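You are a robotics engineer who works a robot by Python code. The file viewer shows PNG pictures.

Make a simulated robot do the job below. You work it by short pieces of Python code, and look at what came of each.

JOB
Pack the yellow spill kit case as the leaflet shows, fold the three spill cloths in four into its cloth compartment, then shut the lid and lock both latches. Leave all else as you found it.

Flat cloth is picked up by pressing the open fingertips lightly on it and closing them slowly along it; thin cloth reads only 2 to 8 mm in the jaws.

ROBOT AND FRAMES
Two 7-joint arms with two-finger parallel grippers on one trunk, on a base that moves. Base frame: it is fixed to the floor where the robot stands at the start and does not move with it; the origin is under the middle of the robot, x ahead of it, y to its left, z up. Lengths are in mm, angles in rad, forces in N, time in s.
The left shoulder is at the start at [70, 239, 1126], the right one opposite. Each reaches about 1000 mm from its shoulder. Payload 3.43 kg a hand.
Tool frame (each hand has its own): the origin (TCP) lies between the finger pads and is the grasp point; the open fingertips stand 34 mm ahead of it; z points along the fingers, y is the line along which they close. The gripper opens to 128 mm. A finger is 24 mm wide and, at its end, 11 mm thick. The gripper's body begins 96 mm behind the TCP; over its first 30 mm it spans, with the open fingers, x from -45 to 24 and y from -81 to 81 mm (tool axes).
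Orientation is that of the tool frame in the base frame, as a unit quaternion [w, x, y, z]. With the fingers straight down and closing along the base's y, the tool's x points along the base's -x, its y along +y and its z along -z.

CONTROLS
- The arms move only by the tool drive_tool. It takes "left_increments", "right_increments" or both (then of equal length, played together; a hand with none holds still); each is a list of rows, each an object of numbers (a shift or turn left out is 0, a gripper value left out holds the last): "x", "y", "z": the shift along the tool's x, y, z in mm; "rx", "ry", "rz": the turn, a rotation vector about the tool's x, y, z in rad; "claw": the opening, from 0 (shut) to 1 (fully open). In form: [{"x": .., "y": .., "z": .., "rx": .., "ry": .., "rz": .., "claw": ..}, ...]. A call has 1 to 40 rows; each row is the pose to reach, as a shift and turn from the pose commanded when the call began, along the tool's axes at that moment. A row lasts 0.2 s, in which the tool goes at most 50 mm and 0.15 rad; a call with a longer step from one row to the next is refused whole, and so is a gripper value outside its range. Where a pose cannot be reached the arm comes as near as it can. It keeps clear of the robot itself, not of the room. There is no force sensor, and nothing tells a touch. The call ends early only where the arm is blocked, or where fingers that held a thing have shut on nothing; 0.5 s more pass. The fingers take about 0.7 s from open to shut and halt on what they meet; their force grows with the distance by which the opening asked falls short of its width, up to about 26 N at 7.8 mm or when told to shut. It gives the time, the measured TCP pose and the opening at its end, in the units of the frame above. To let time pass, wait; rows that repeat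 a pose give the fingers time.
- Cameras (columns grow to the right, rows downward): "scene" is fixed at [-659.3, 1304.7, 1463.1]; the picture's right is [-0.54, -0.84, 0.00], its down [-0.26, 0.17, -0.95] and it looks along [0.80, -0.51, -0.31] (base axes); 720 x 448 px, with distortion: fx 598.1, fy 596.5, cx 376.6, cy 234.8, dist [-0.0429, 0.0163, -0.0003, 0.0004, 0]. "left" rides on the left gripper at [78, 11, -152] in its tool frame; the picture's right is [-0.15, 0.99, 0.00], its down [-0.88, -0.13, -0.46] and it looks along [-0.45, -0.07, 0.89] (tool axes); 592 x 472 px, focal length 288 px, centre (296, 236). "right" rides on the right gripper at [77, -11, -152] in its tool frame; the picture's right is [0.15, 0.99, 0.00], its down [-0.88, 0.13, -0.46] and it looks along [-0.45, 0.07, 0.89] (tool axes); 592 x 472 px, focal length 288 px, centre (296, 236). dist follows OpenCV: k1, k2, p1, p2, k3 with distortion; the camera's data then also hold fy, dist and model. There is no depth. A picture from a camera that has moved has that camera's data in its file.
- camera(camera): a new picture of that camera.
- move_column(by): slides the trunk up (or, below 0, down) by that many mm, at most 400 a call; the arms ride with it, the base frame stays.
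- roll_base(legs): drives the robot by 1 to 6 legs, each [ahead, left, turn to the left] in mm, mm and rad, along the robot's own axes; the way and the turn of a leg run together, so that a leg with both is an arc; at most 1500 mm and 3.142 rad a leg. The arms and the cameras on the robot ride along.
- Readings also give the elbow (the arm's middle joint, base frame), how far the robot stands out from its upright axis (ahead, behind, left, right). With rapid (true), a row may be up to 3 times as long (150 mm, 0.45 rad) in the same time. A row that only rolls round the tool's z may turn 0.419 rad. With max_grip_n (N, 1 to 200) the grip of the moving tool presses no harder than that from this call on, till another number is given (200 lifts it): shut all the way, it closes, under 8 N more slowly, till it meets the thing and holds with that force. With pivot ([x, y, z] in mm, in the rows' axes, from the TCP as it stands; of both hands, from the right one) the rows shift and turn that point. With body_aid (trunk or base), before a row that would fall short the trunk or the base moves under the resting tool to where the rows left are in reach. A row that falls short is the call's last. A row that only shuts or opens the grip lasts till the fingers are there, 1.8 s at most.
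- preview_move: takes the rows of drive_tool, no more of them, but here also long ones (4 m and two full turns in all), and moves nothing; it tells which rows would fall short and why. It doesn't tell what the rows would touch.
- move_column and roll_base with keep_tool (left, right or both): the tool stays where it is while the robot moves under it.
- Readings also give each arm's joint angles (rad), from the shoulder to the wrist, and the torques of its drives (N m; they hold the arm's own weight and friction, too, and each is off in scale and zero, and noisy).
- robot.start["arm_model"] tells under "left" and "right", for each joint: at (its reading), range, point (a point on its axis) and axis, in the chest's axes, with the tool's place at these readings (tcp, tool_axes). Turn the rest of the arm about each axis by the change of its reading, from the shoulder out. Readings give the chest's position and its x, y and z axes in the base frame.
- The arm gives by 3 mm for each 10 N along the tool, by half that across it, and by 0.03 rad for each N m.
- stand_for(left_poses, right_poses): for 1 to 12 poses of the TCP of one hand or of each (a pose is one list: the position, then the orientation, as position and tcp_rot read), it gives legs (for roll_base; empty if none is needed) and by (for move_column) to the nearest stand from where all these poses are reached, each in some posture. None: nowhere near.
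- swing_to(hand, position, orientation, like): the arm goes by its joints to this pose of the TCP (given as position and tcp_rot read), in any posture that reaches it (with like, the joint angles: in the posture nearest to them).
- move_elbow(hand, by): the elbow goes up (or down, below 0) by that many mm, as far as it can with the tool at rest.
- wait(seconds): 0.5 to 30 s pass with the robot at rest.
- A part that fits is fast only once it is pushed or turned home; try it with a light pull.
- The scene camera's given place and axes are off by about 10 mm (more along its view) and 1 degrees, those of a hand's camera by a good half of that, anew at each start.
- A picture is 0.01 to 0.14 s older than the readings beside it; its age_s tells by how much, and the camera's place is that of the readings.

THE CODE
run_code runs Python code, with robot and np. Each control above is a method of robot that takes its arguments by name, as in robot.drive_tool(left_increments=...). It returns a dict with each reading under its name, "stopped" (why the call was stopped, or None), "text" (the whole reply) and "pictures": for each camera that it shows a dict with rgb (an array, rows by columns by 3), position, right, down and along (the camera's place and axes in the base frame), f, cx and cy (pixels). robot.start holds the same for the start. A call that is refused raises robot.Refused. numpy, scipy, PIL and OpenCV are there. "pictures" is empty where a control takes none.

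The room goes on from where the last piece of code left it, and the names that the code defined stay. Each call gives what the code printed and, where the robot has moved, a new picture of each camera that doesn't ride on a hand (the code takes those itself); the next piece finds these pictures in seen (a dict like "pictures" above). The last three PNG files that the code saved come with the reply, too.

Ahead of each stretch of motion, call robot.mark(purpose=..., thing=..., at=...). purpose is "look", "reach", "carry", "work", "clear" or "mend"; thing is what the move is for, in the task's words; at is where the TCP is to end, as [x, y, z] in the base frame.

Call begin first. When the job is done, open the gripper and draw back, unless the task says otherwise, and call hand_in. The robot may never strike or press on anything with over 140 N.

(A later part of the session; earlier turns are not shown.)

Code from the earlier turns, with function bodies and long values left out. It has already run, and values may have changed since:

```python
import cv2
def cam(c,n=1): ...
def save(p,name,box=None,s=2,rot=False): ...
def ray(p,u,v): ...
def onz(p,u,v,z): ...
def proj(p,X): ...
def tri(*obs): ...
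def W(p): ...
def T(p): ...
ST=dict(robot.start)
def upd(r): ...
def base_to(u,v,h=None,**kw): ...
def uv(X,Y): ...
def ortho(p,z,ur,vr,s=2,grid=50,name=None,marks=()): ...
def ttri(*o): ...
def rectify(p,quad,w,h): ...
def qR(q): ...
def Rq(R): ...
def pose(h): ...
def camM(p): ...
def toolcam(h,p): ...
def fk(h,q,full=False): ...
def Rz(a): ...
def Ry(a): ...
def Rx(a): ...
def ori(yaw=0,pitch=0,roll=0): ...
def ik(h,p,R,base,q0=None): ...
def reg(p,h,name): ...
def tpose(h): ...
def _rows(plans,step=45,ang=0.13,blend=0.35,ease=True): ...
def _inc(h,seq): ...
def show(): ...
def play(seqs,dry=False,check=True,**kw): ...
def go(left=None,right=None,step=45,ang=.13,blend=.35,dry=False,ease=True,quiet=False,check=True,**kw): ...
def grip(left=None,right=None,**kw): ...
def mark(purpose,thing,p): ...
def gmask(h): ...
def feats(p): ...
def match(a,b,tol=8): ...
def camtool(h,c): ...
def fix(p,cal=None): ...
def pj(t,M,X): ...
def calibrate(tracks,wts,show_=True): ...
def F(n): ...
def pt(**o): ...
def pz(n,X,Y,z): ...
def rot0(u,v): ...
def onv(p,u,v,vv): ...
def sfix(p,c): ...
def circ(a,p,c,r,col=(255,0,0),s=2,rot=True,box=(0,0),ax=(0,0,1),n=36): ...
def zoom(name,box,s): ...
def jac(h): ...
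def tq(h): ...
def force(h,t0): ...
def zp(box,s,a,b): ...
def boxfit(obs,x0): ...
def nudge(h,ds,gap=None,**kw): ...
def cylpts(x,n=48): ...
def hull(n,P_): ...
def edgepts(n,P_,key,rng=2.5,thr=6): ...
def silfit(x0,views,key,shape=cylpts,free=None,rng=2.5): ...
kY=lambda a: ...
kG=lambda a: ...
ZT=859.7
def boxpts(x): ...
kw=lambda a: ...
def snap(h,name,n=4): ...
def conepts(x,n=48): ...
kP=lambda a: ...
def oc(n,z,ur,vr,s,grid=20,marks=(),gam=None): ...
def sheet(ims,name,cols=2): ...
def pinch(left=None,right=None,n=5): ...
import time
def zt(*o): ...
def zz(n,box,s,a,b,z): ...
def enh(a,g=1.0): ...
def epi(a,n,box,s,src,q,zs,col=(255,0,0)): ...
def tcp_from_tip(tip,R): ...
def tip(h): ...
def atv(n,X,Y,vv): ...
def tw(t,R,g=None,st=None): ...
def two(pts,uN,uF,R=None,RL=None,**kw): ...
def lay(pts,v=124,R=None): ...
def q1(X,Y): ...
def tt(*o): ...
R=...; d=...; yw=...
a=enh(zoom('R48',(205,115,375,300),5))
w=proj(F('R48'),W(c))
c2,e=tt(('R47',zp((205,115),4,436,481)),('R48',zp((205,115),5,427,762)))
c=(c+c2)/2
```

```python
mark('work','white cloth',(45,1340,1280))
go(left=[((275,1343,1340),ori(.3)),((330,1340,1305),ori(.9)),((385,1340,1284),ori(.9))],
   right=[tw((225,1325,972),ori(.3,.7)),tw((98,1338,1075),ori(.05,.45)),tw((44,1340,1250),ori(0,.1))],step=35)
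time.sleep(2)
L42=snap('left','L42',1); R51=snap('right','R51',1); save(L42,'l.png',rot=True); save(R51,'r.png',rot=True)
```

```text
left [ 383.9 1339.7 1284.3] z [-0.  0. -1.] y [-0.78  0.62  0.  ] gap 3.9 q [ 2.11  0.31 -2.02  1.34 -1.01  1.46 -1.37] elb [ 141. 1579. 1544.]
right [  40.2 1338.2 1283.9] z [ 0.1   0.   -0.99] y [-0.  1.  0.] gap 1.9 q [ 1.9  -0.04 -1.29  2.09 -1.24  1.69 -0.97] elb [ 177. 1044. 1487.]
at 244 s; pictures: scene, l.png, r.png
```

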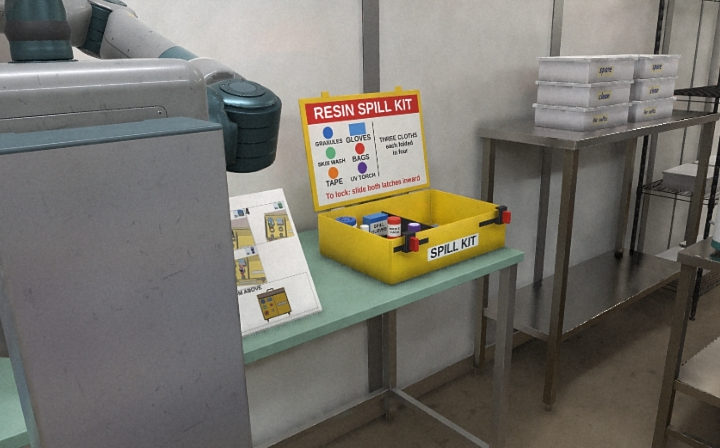

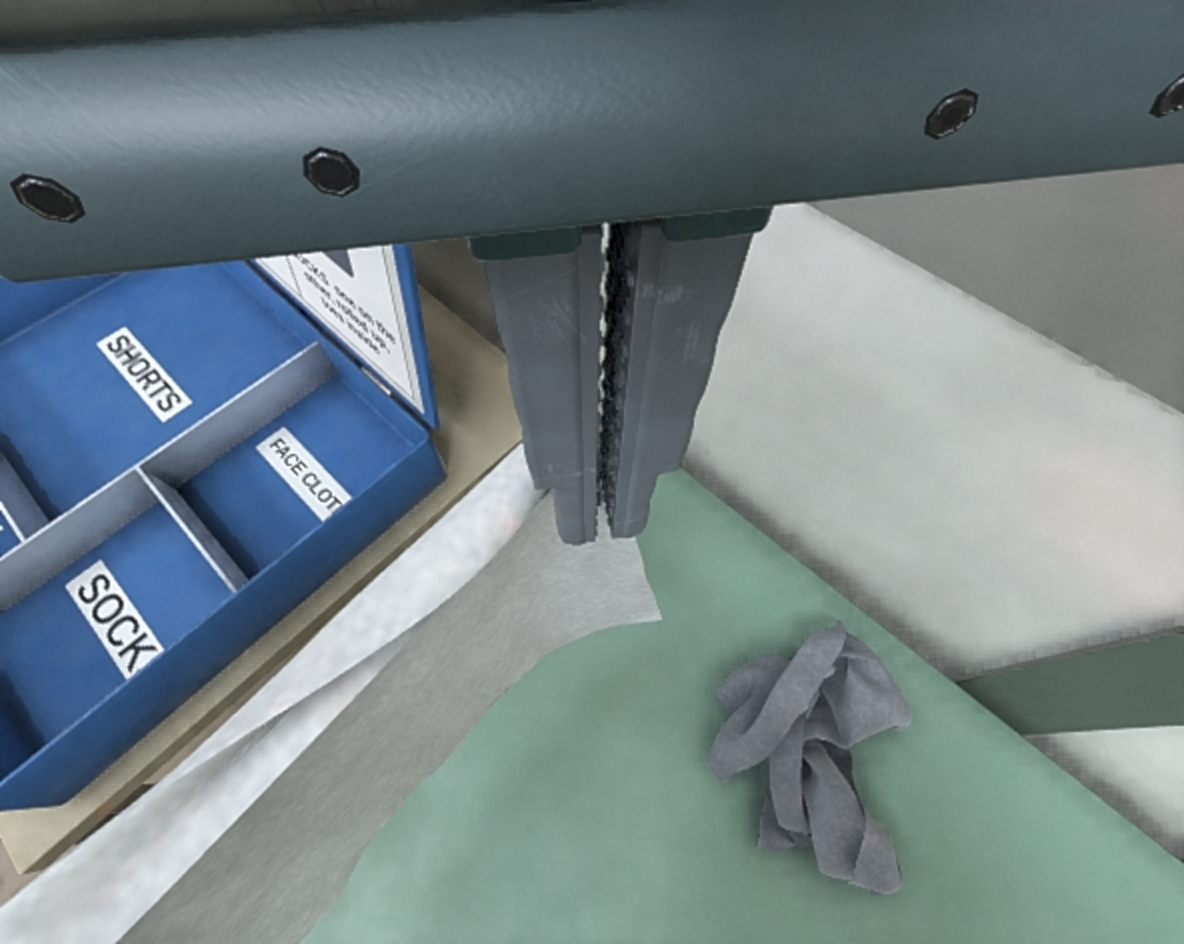

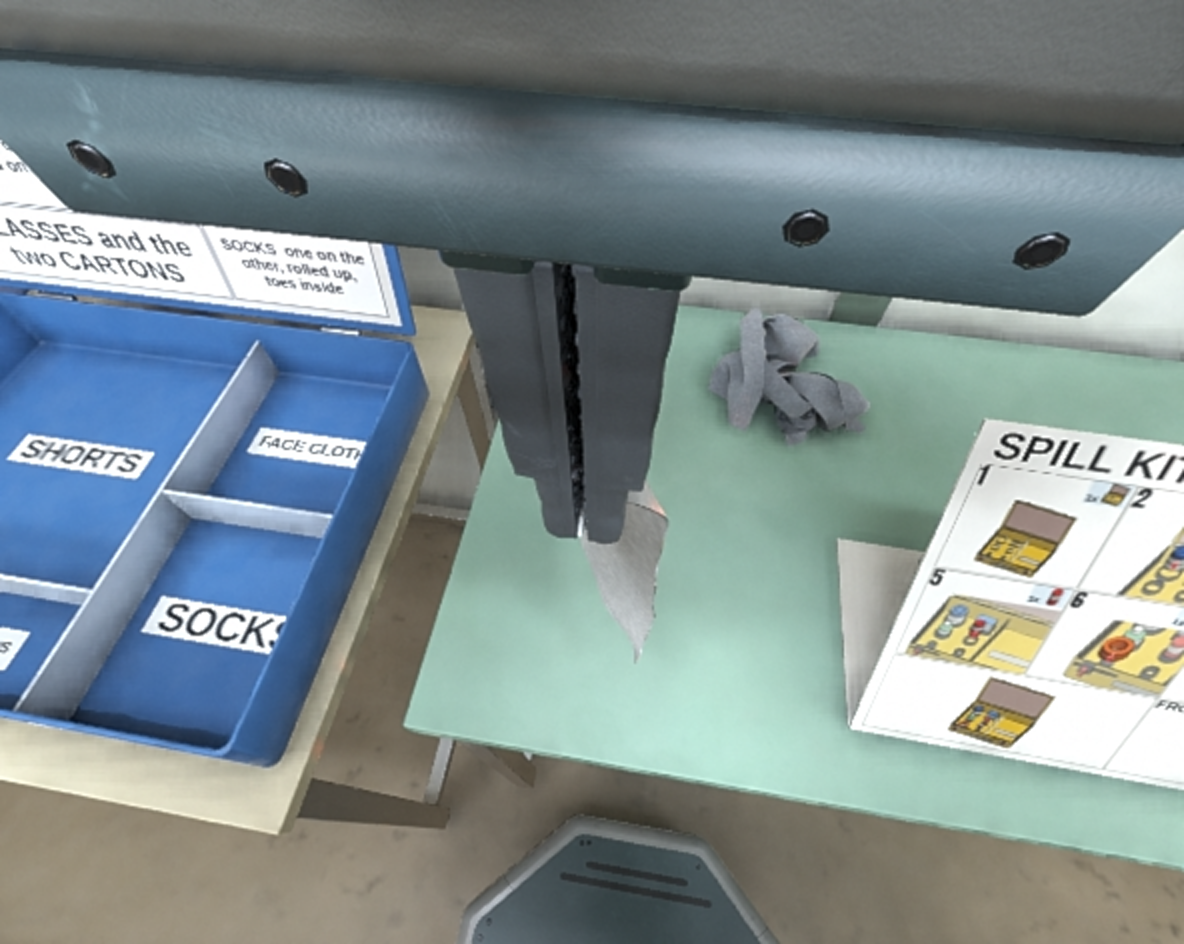

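```python
mark('work','white cloth',(190,1195,900))
pts=[(1465,292,35),(1450,245,25),(1365,150,25),(1260,55,25),(1205,14,18),(1195,7,10)]
go(left=[tw((360,v,ZT+h),ori(.8 if h>200 else .6),None,st) for v,h,st in pts],right=[tw((19,v,ZT+h),ori(0,.05),None,st) for v,h,st in pts])
L43=snap('left','L43',1); R52=snap('right','R52',1); save(L43,'l.png',rot=True,s=1.5); save(R52,'r.png',rot=True,s=1.5)
```

```text
left [ 360.6 1194.5  900. ] z [ 0.    0.01 -1.  ] y [-0.57  0.82  0.  ] gap 4.0 q [ 1.54 -0.01 -2.15  1.17 -1.37  1.03 -1.4 ] elb [ 204. 1444. 1308.]
right [  19.5 1195.1  901. ] z [ 0.05  0.   -1.  ] y [0.01 1.   0.  ] gap 1.9 q [ 1.39  0.2  -2.15  2.36 -2.2   1.33 -0.83] elb [ 192.  939. 1248.]
at 250 s; pictures: scene, l.png, r.png
```

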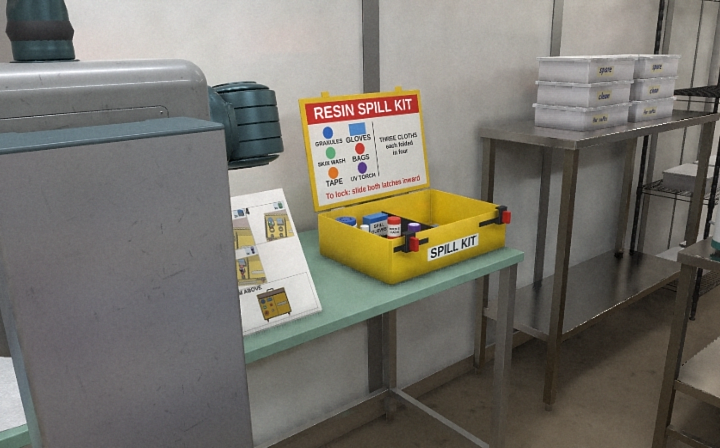

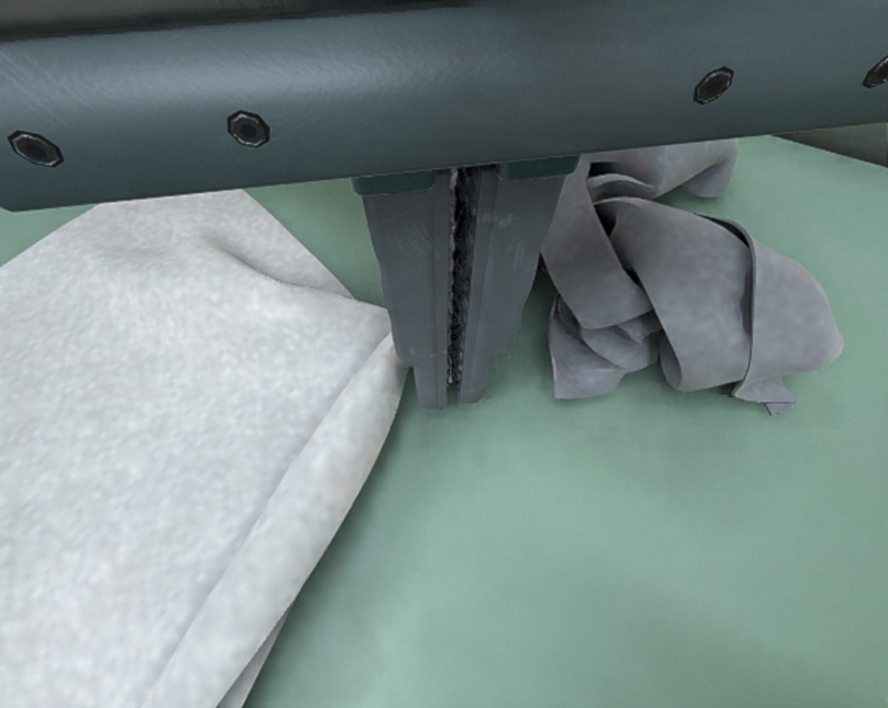

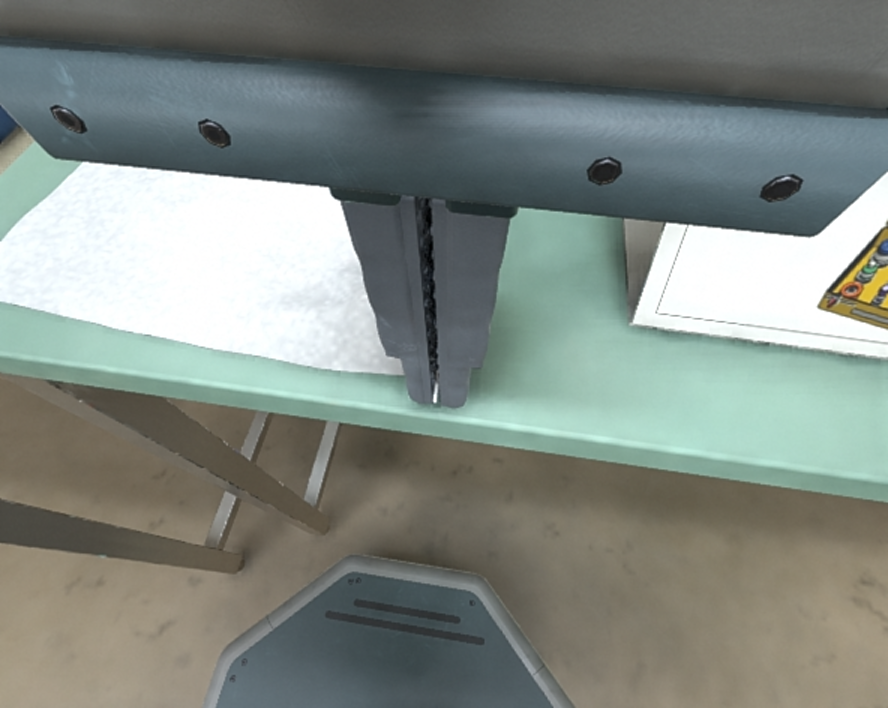

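```python
mark('clear','white cloth',(190,1310,1090))
go(left=[tw((363,1188,ZT+10),ori(.6),34,4),tw((360,1190,ZT+65),ori(.5),40),tw((320,1305,ZT+200),ori(0),44)],
   right=[tw((19,1188,ZT+10),ori(0,.03),28,4),tw((24,1200,ZT+60),ori(0,-.02),40),tw((70,1320,ZT+200),ori(0,0),44)])
time.sleep(1)
L44=snap('left','L44',3); R53=snap('right','R53',3)
sheet([enh(oc(n,862,(-10,470),(1110,1510),1.8)) for n in('L44','R53')],'a.png')
```

```text
left [ 322.4 1308.7 1092.8] z [-0. -0. -1.] y [ 0.01  1.   -0.  ] gap 43.0 q [ 1.88  0.34 -2.05  1.67 -1.3   1.18 -1.94] elb [ 176. 1592. 1450.]
right [  68.  1320.6 1092.9] z [-0.01  0.   -1.  ] y [-0.  1.  0.] gap 43.0 q [ 1.73  0.02 -1.74  2.14 -1.52  1.34 -1.04] elb [ 201. 1020. 1404.]
at 253 s; pictures: scene, a.png
```

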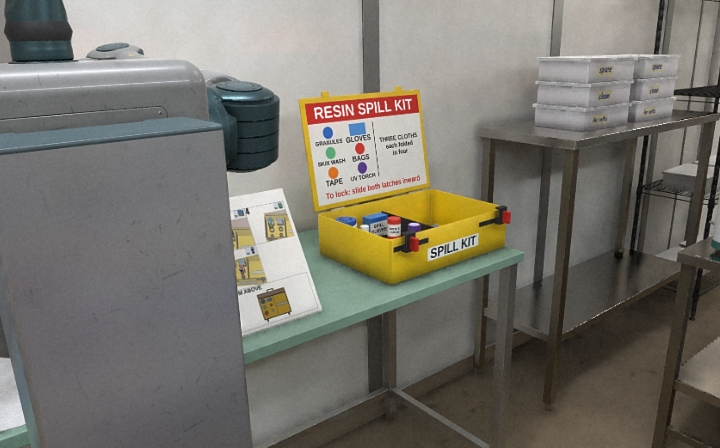

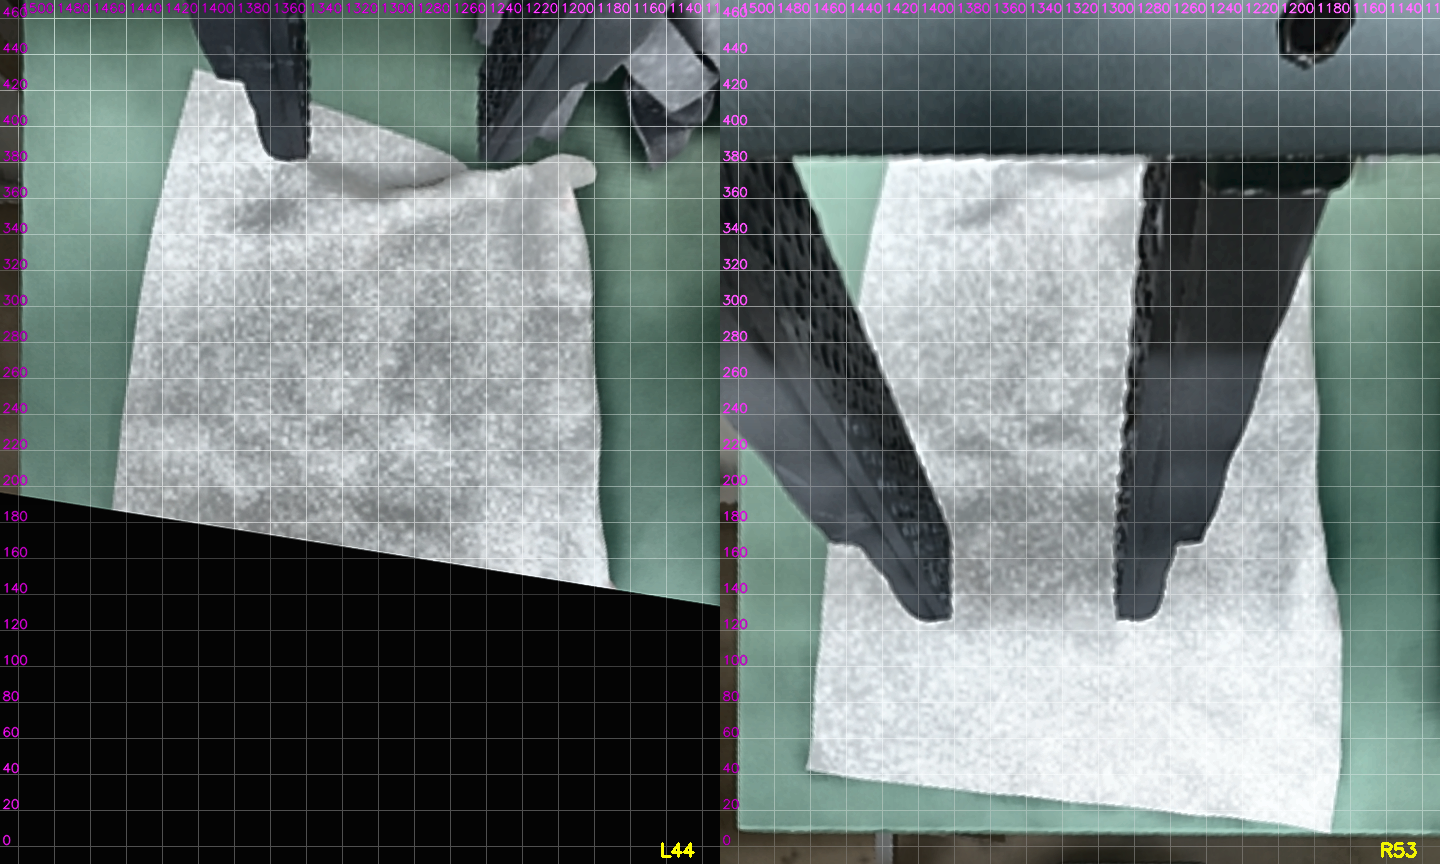

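```python
mark('work','white cloth',(235,1420,894))
wl=[((410,1392.7,935),ori(-.24),36)]; wr=[((58.5,1445.6,935),ori(-.09),36)]
t=go(left=wl+[((410,1392.7,894),ori(-.24),36)],right=wr+[((58.5,1445.6,894),ori(-.09),36)],dry=True)
if 'every' in t:
    go(left=wl,right=wr)
    L45=snap('left','L45',2); R54=snap('right','R54',2)
    sheet([oc('L45',862,(370,460),(1340,1440),6,grid=10,marks=[(410,1392.7)]),oc('R54',862,(15,105),(1395,1495),6,grid=10,marks=[(58.5,1445.6)])],'a.png')
```

```text
7 rows: every row is in reach
left [ 410.2 1391.9  935.1] z [ 0.  0. -1.] y [0.24 0.97 0.  ] gap 37.0 q [ 1.58  0.35 -2.1   1.28 -1.4   1.08 -2.51] elb [ 188. 1600. 1329.]
right [  58.1 1445.5  935.1] z [ 0. -0. -1.] y [ 0.09  1.   -0.  ] gap 37.0 q [ 1.47 -0.29 -1.95  1.73 -1.74  1.24 -0.98] elb [ 175. 1150. 1287.]
at 255 s; pictures: scene, a.png
```

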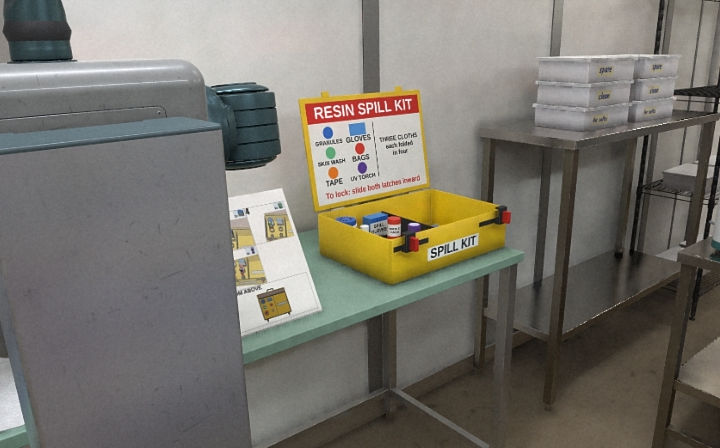

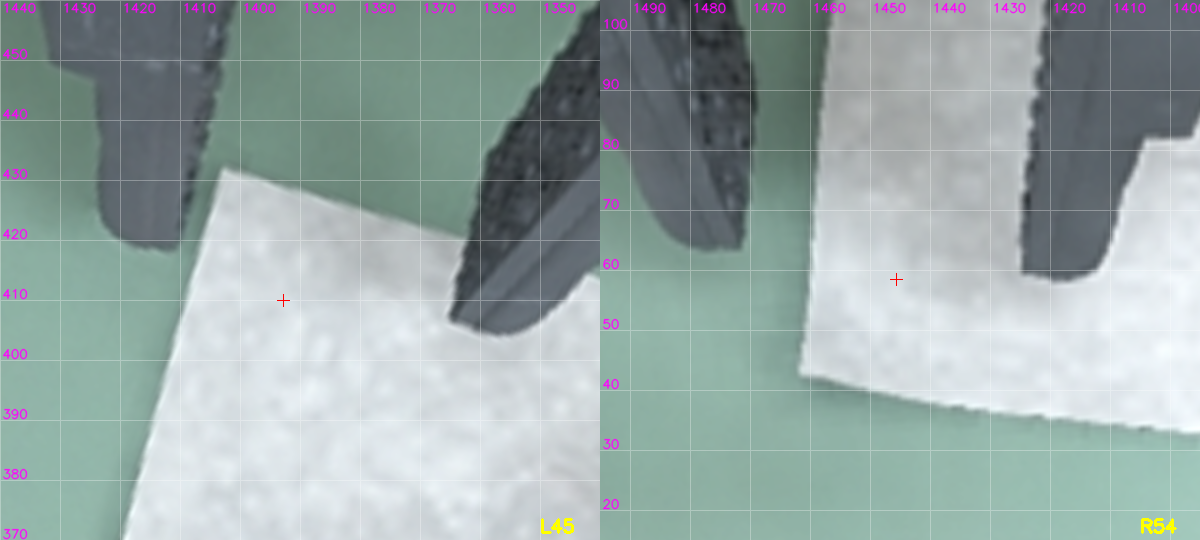

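```python
go(left=[((410.3,1393,906),ori(-.25),36,20),((410.3,1393,894),ori(-.25),36,7)],right=[((58.5,1445.6,906),ori(-.09),36,20),((58.5,1445.6,894),ori(-.09),36,7)],blend=0,quiet=True)
pinch(left=True,right=True,n=4)
go(left=[tw((402,1350,ZT+170),ori(-.15),None,30),tw((386,1400,ZT+300),ori(0),None,28)],right=[tw((48,1380,ZT+170),ori(-.05),None,30),tw((30,1400,ZT+300),ori(0),None,28)])
time.sleep(1.5)
L46=snap('left','L46',1); R55=snap('right','R55',1)
sheet([zoom('L46',(120,130,470,472),2),zoom('R55',(120,130,470,472),2)],'a.png')
```

```text
gaps 2.5 2.6 [ 410.1 1392.9  895.4] [  58.9 1446.1  895.6]
left [ 386.9 1400.6 1192. ] z [-0.  0. -1.] y [-0.  1.  0.] gap 2.5 q [ 1.97  0.45 -2.01  1.46 -1.18  1.38 -2.25] elb [ 149. 1637. 1485.]
right [  29.3 1400.8 1191.7] z [ 0. -0. -1.] y [-0.  1. -0.] gap 2.5 q [ 1.83 -0.16 -1.5   1.99 -1.34  1.49 -0.99] elb [ 180. 1100. 1449.]
at 268 s; pictures: scene, a.png
```

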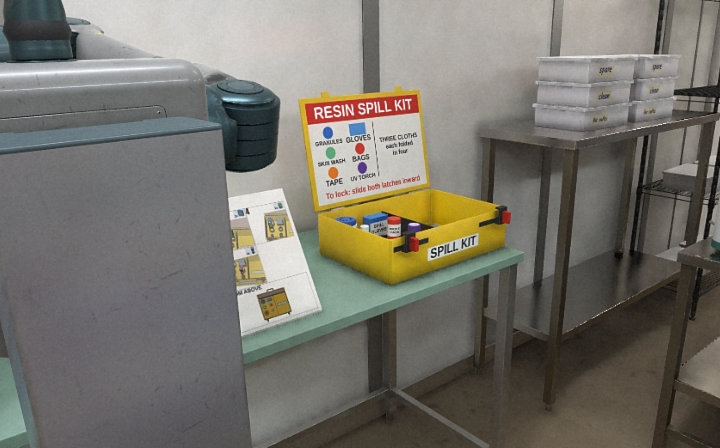

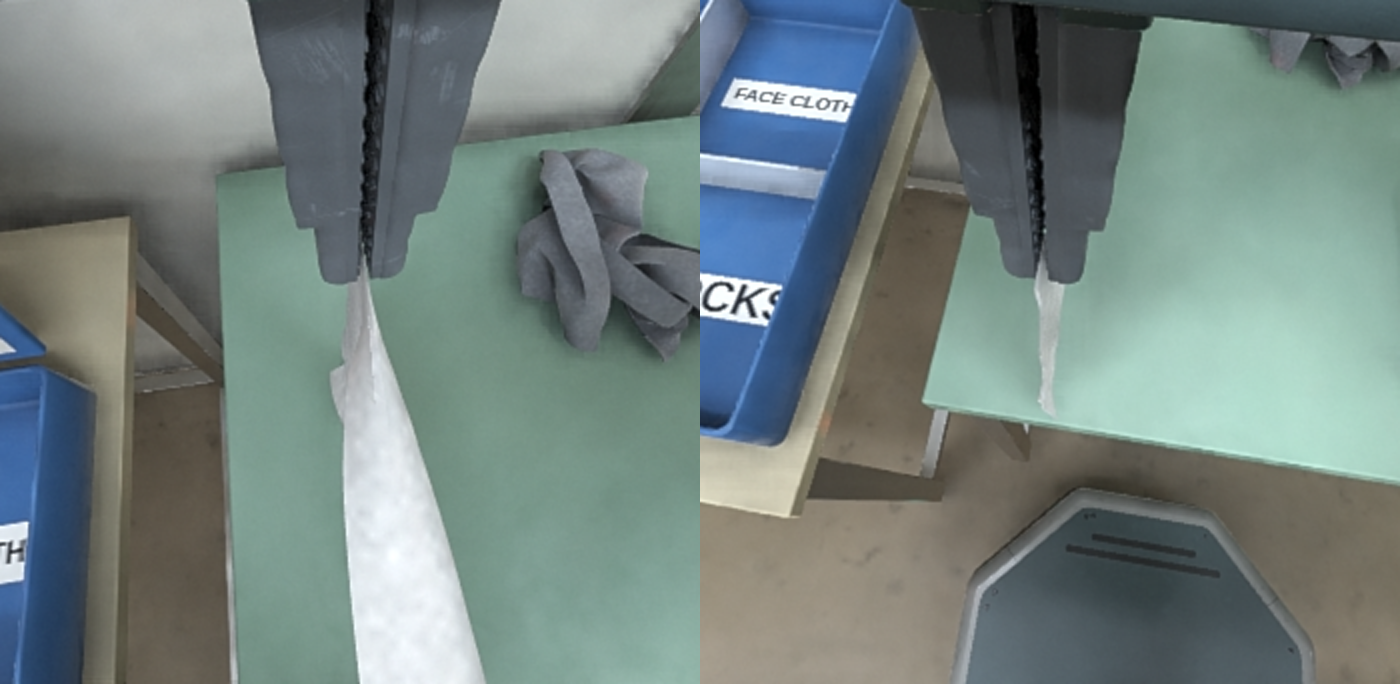

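```python
two([(1405,268,20),(1385,240,22),(1280,135,22)],29.5,386.5)
L47=snap('left','L47',2); R56=snap('right','R56',2)
sheet([oc('L47',862,(280,450),(1250,1470),3.2,grid=10),oc('R56',862,(-20,150),(1250,1470),3.2,grid=10)],'a.png')
```

```text
left [ 386.8 1278.5 1029.5] z [ 0. -0. -1.] y [-0.01  1.   -0.  ] gap 2.5 q [ 1.72  0.21 -2.05  1.35 -1.31  1.17 -2.07] elb [ 200. 1537. 1390.]
right [  29.  1279.1 1029.3] z [ 0. -0. -1.] y [-0.  1. -0.] gap 2.5 q [ 1.61  0.05 -1.85  2.3  -1.73  1.34 -0.88] elb [ 206. 1006. 1349.]
at 271 s; pictures: scene, a.png
```

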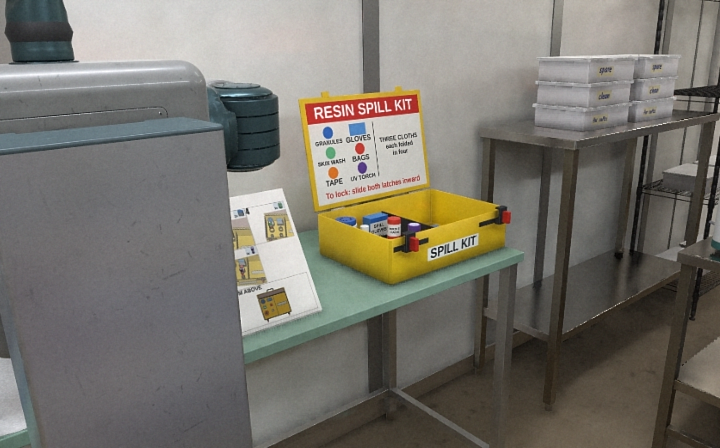

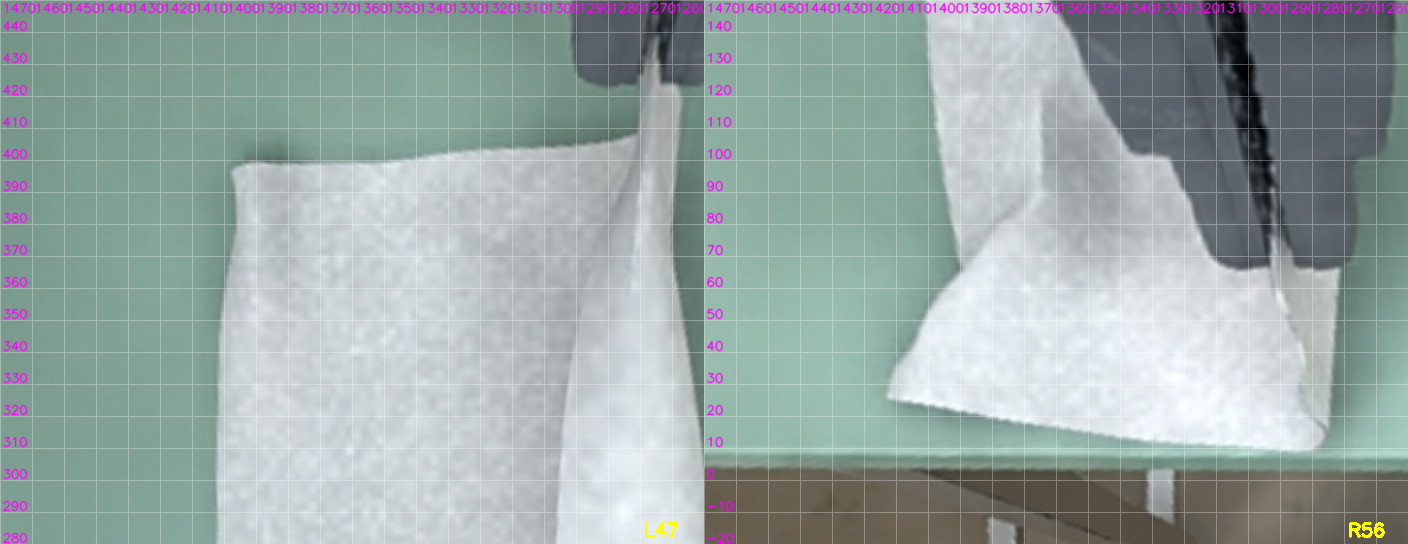

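```python
two([(1245,138,15)],29,387)
L48=snap('left','L48',2); R57=snap('right','R57',2)
sheet([oc('L48',862,(280,450),(1220,1440),3.2,grid=20),oc('R57',862,(-20,150),(1220,1440),3.2,grid=20)],'a.png')
```

```text
left [ 387.2 1244.9 1031. ] z [ 0.  0. -1.] y [-0.  1.  0.] gap 2.5 q [ 1.72  0.13 -2.05  1.3  -1.29  1.18 -2.07] elb [ 203. 1505. 1390.]
right [  29.7 1244.7 1031.7] z [-0. -0. -1.] y [ 0.  1. -0.] gap 2.5 q [ 1.62  0.14 -1.86  2.37 -1.74  1.34 -0.89] elb [ 206.  971. 1352.]
at 273 s; pictures: scene, a.png
```

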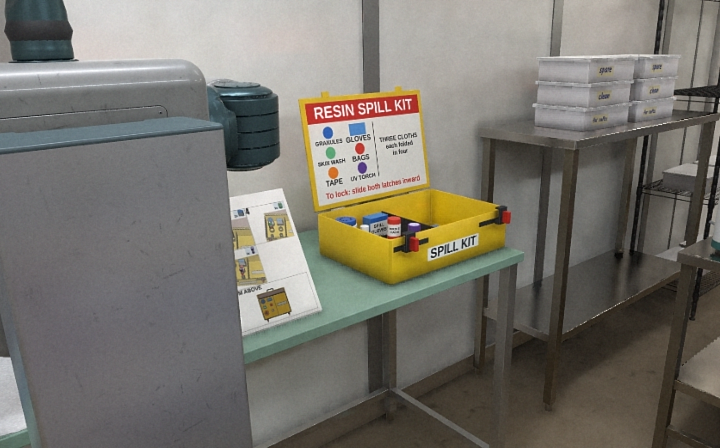

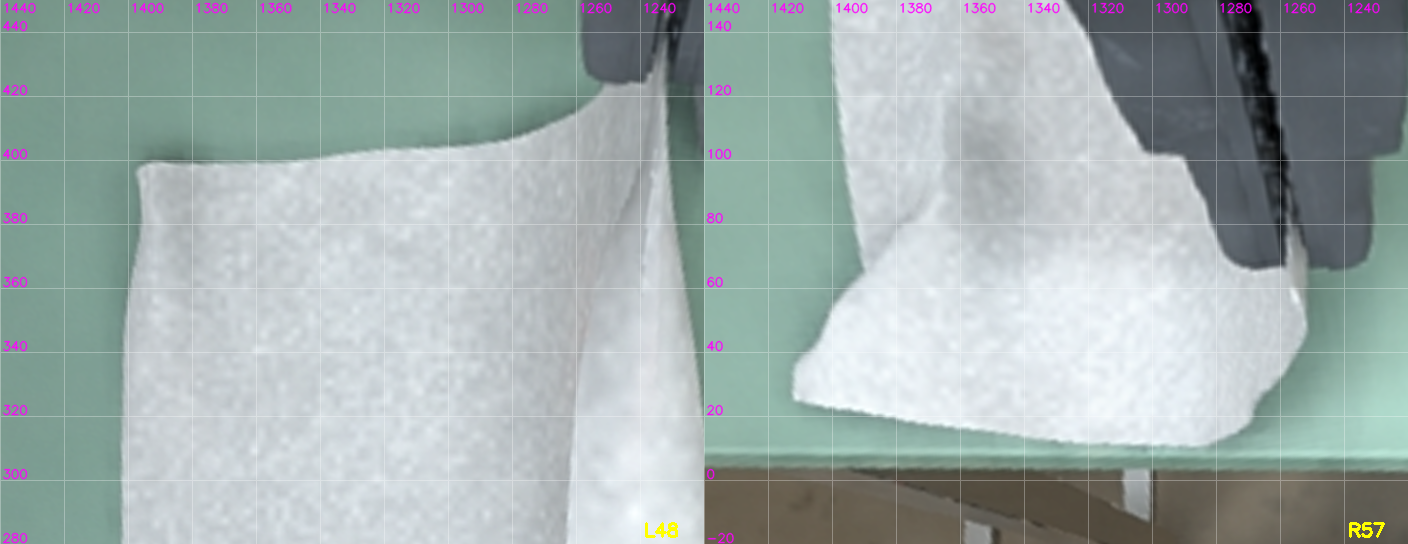

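```python
two([(1275,122,20),(1325,82,20),(1364,30,16),(1375,9,10)],29.5,386)
mark('clear','white cloth',(205,1330,1080))
go(left=[tw((386,1381,ZT+11),ori(0),26,3),tw((386,1386,ZT+60),ori(0),34),tw((400,1460,ZT+270),ori(0),44)],
   right=[tw((29.5,1381,ZT+11),ori(0),26,3),tw((32,1386,ZT+60),ori(0),34),tw((175,1320,ZT+190),ori(-1.2),44)])
time.sleep(1)
L49=snap('left','L49',2); R58=snap('right','R58',2)
sheet([oc(n,864,(-30,450),(1160,1500),2) for n in('L49','R58')],'a.png')
```

```text
left [ 385.8 1375.6  903.2] z [ 0.  0. -1.] y [-0.  1.  0.] gap 2.5 q [ 1.56  0.33 -2.15  1.33 -1.44  1.   -2.17] elb [ 190. 1591. 1320.]
right [  29.3 1375.8  902.9] z [ 0.  0. -1.] y [-0.  1.  0.] gap 2.5 q [ 1.37 -0.16 -2.    1.94 -1.92  1.28 -0.95] elb [ 184. 1096. 1246.]
left [ 401.2 1460.8 1163.4] z [-0. -0. -1.] y [-0.  1. -0.] gap 43.5 q [ 1.94  0.54 -2.05  1.44 -1.21  1.35 -2.36] elb [ 139. 1672. 1466.]
right [ 174.9 1320.5 1083.4] z [-0.  0. -1.] y [ 0.93  0.36 -0.  ] gap 43.5 q [ 1.63  0.11 -1.69  1.88 -1.55  1.45 -0.17] elb [ 205.  985. 1362.]
at 279 s; pictures: scene, a.png
```

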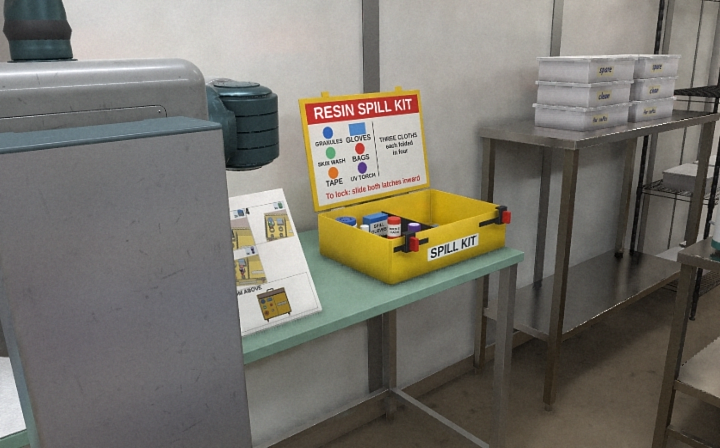

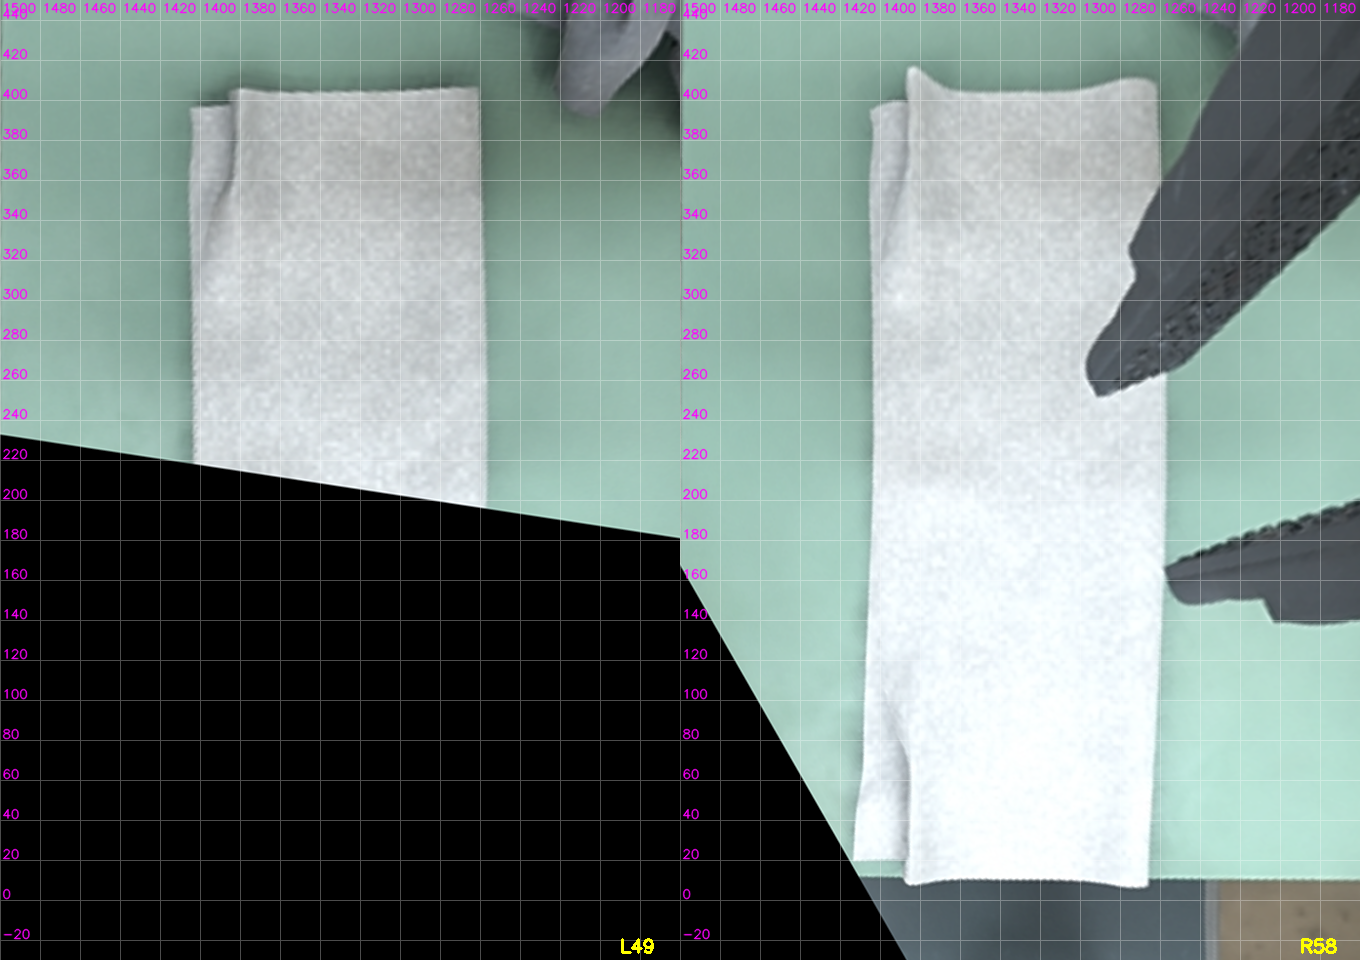

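```python
mark('work','white cloth',(206,1331,895))
Rc=ori(-np.pi/2)
go(right=[((206,1331,914),Rc,52),((206,1331,894.5),Rc,52,8)],blend=0,quiet=True)
pinch(right=True,n=6)
R59=snap('right','R59',1)
mark('carry','white cloth',(300,125,920))
go(right=[((206,1331,1060),Rc,None,28),((225,1320,1140),Rc,None,28),((320,1150,1240),Rc,None,35)],left=[(None,None),((380,1460,1200),ori()),((290,1430,1200),ori(0,0,-.55),30)])
time.sleep(1.5)
L50=snap('left','L50',3); R60=snap('right','R60',1)
save(R59,'r.png',rot=True,s=1.5)
sheet([np.ascontiguousarray(np.rot90(enh(zoom('L50',(330,160,570,330),4)))),enh(zoom('R60',(220,220,360,420),4.8))],'a.png')
```

```text
gaps 43.5 8.6 [ 401.1 1460.2 1163.5] [ 206.6 1330.8  896.3]
left [ 289.7 1430.  1200.5] z [ 0.   -0.52 -0.85] y [ 0.    0.85 -0.52] gap 29.5 q [ 1.91  0.91 -1.87  1.86 -1.01  1.06 -2.35] elb [  51. 1797. 1427.]
right [ 319.9 1149.6 1239.1] z [ 0. -0. -1.] y [1. 0. 0.] gap 2.0 q [ 1.8   0.44 -1.54  1.64 -1.36  1.68 -0.35] elb [ 168.  847. 1433.]
at 295 s; pictures: scene, r.png, a.png
```

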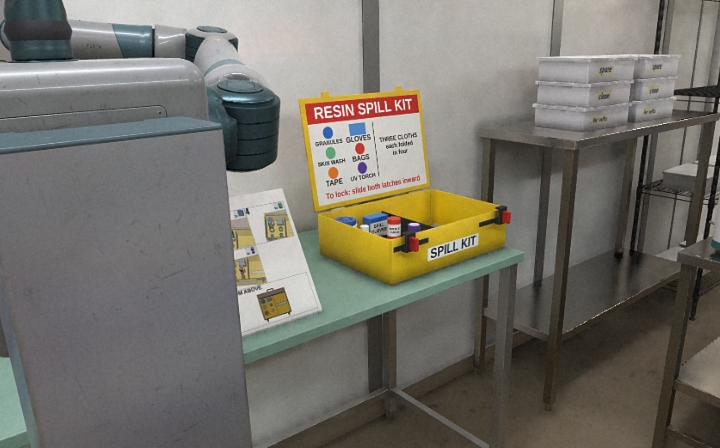

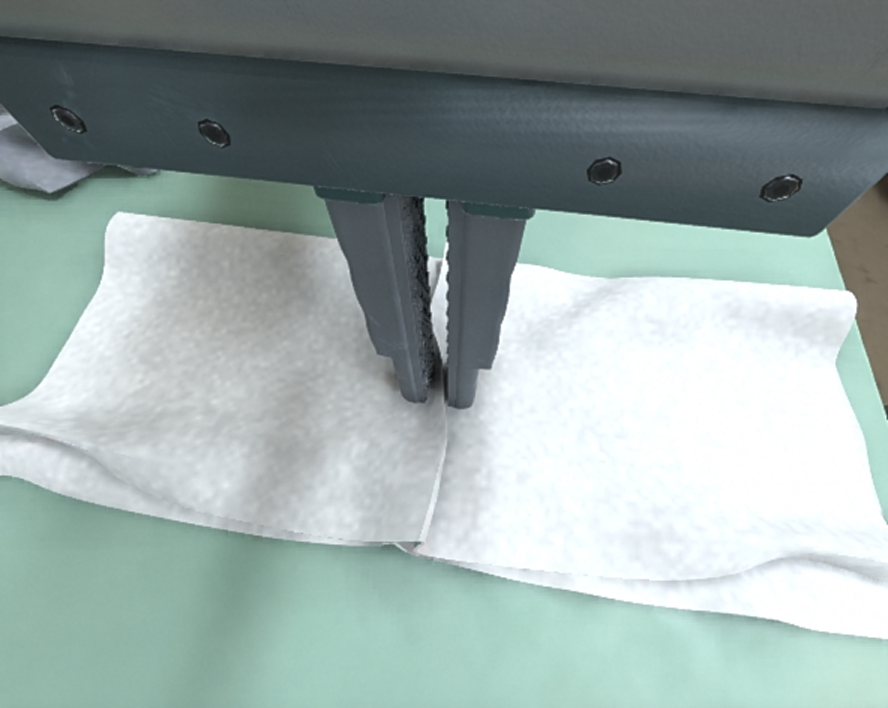

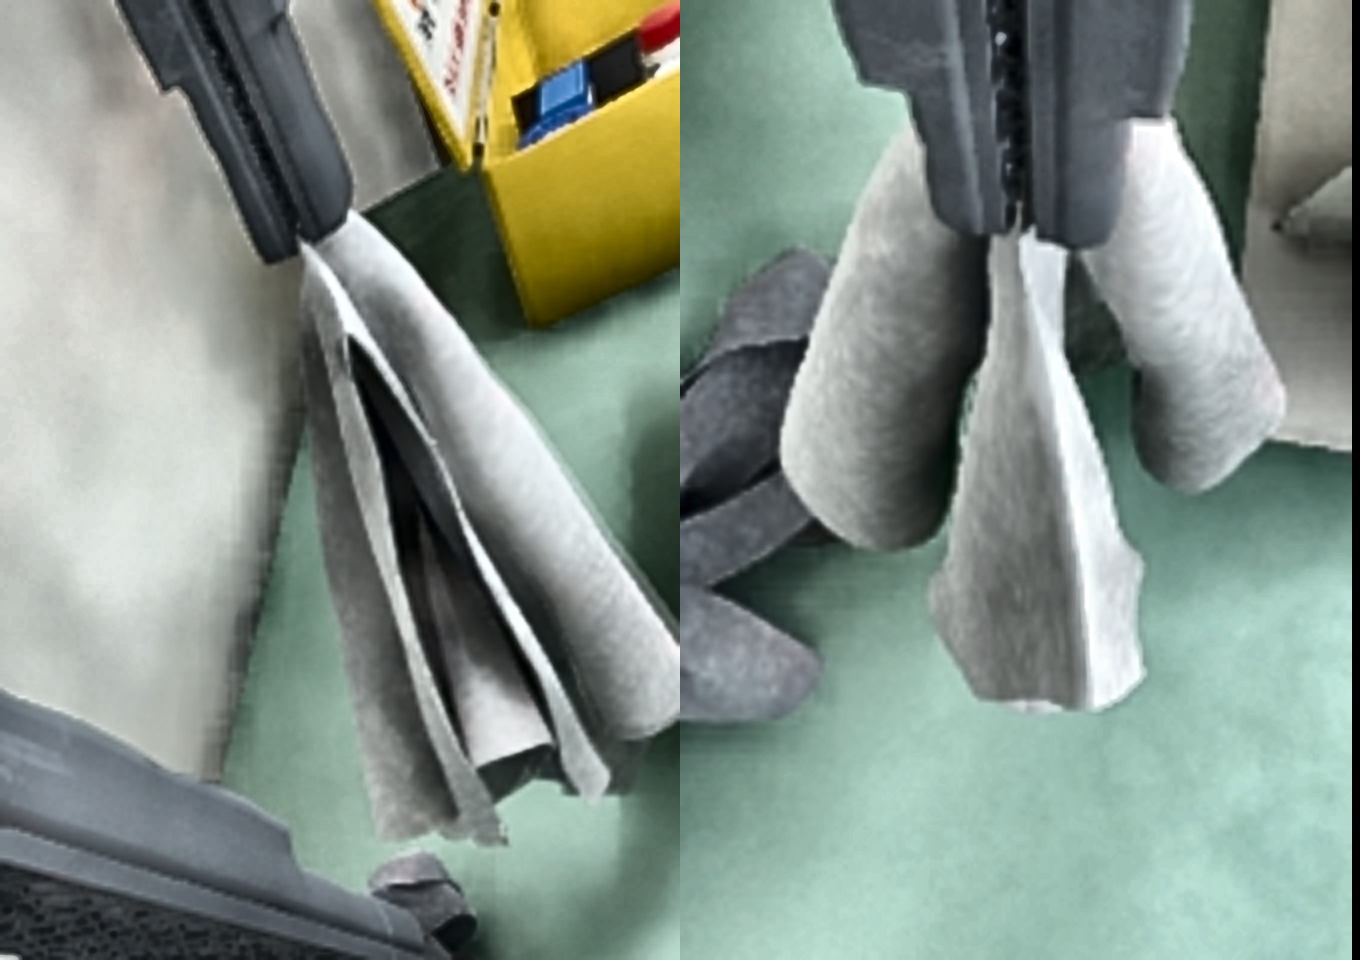

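```python
print('blue ends after pinch',pz('R39',1114,421,864),pz('R39',188,312,862),' before: 3, 401')
print('white ends after pinch',pz('R59',857/.75,297/.75,868),pz('R59',110/.75,215/.75,868),' before: 7, 405')
L50=snap('left','L50',6); R60=snap('right','R60',4)
bL=(325,190); bR=(225,225)
a=enh(zoom('L50',(325,190,480,330),6)); b=enh(zoom('R60',(225,225,355,385),5.25))
sheet([a,b],'a.png')
for yw in(-1.5,-1.1,-.8):
    R=ori(yw,.8); print(yw,ik('left',tcp_from_tip((300,1270,1010),R),R,(-291,1240,1340),ST['left_joint angles']))
```

```text
blue ends after pinch [  20.3 1234.4  864. ] [ 382.8 1225.6  862. ]  before: 3, 401
white ends after pinch [  15.4 1260.9  868. ] [ 402.2 1262.8  868. ]  before: 7, 405
-1.5 (array([ 1.9 ,  0.47, -2.54,  1.82, -2.83, -0.26, -1.98]), 2.3, 0.03, array([ 158., 1657., 1443.]))
-1.1 (array([ 1.56,  0.73, -1.99,  2.06, -2.24,  0.46, -2.54]), 0.0, 0.45, array([ 120., 1742., 1327.]))
-0.8 (array([ 1.2 ,  0.73, -1.55,  2.19, -2.5 ,  0.95, -2.28]), 0.0, 0.32, array([  99., 1740., 1218.]))
at 295 s; pictures: a.png
```

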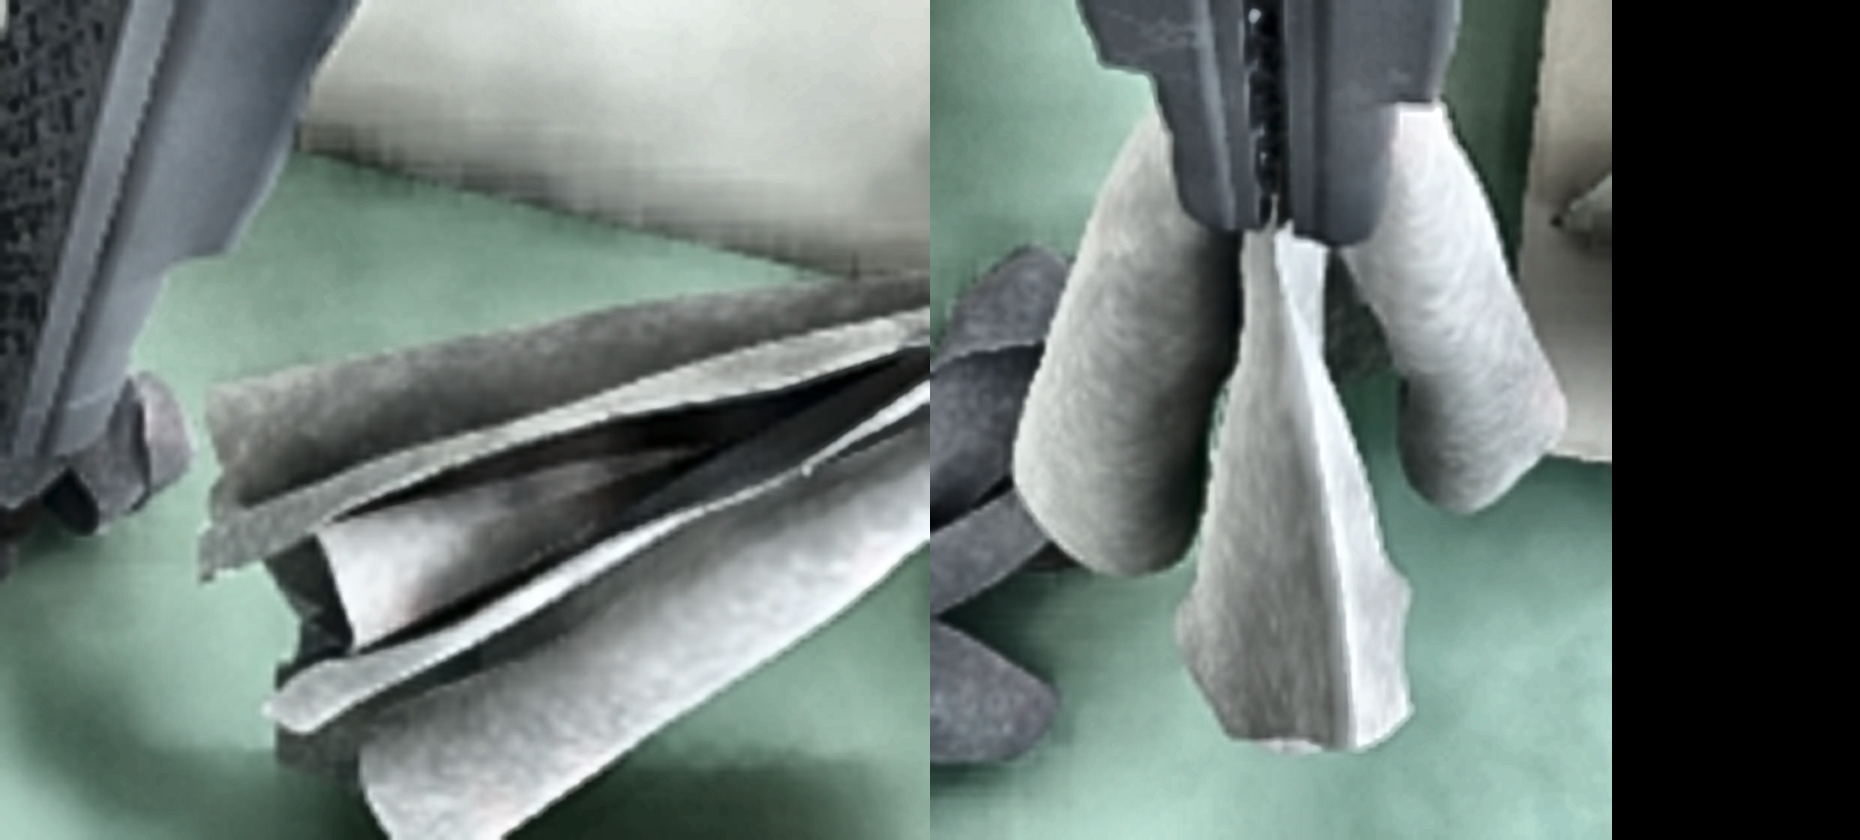

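```python
a=enh(zoom('L50',(325,190,480,330),6)); b=enh(zoom('R60',(225,225,355,385),5.25))
for q,col in(((205,580),(255,0,0)),((268,708),(0,0,255)),((310,735),(255,0,255)),((212,392),(0,160,0)),((320,537),(255,160,0))):
    epi(b,'R60',bR,5.25,'L50',zp(bL,6,*q),range(940,1080,20),col)
sheet([cv2.resize(b,None,fx=1.4,fy=1.4)],'a.png',1)
for z in(980,1000,1020,1040): print(z,zz('L50',bL,6,205,580,z),zz('L50',bL,6,268,708,z))
```

```text
980 [ 341.4 1162.1  980. ] [ 305.5 1150.9  980. ]
1000 [ 333.9 1183.3 1000. ] [ 300.2 1172.8 1000. ]
1020 [ 326.4 1204.4 1020. ] [ 294.9 1194.6 1020. ]
1040 [ 319.  1225.6 1040. ] [ 289.6 1216.5 1040. ]
at 295 s; pictures: a.png
```

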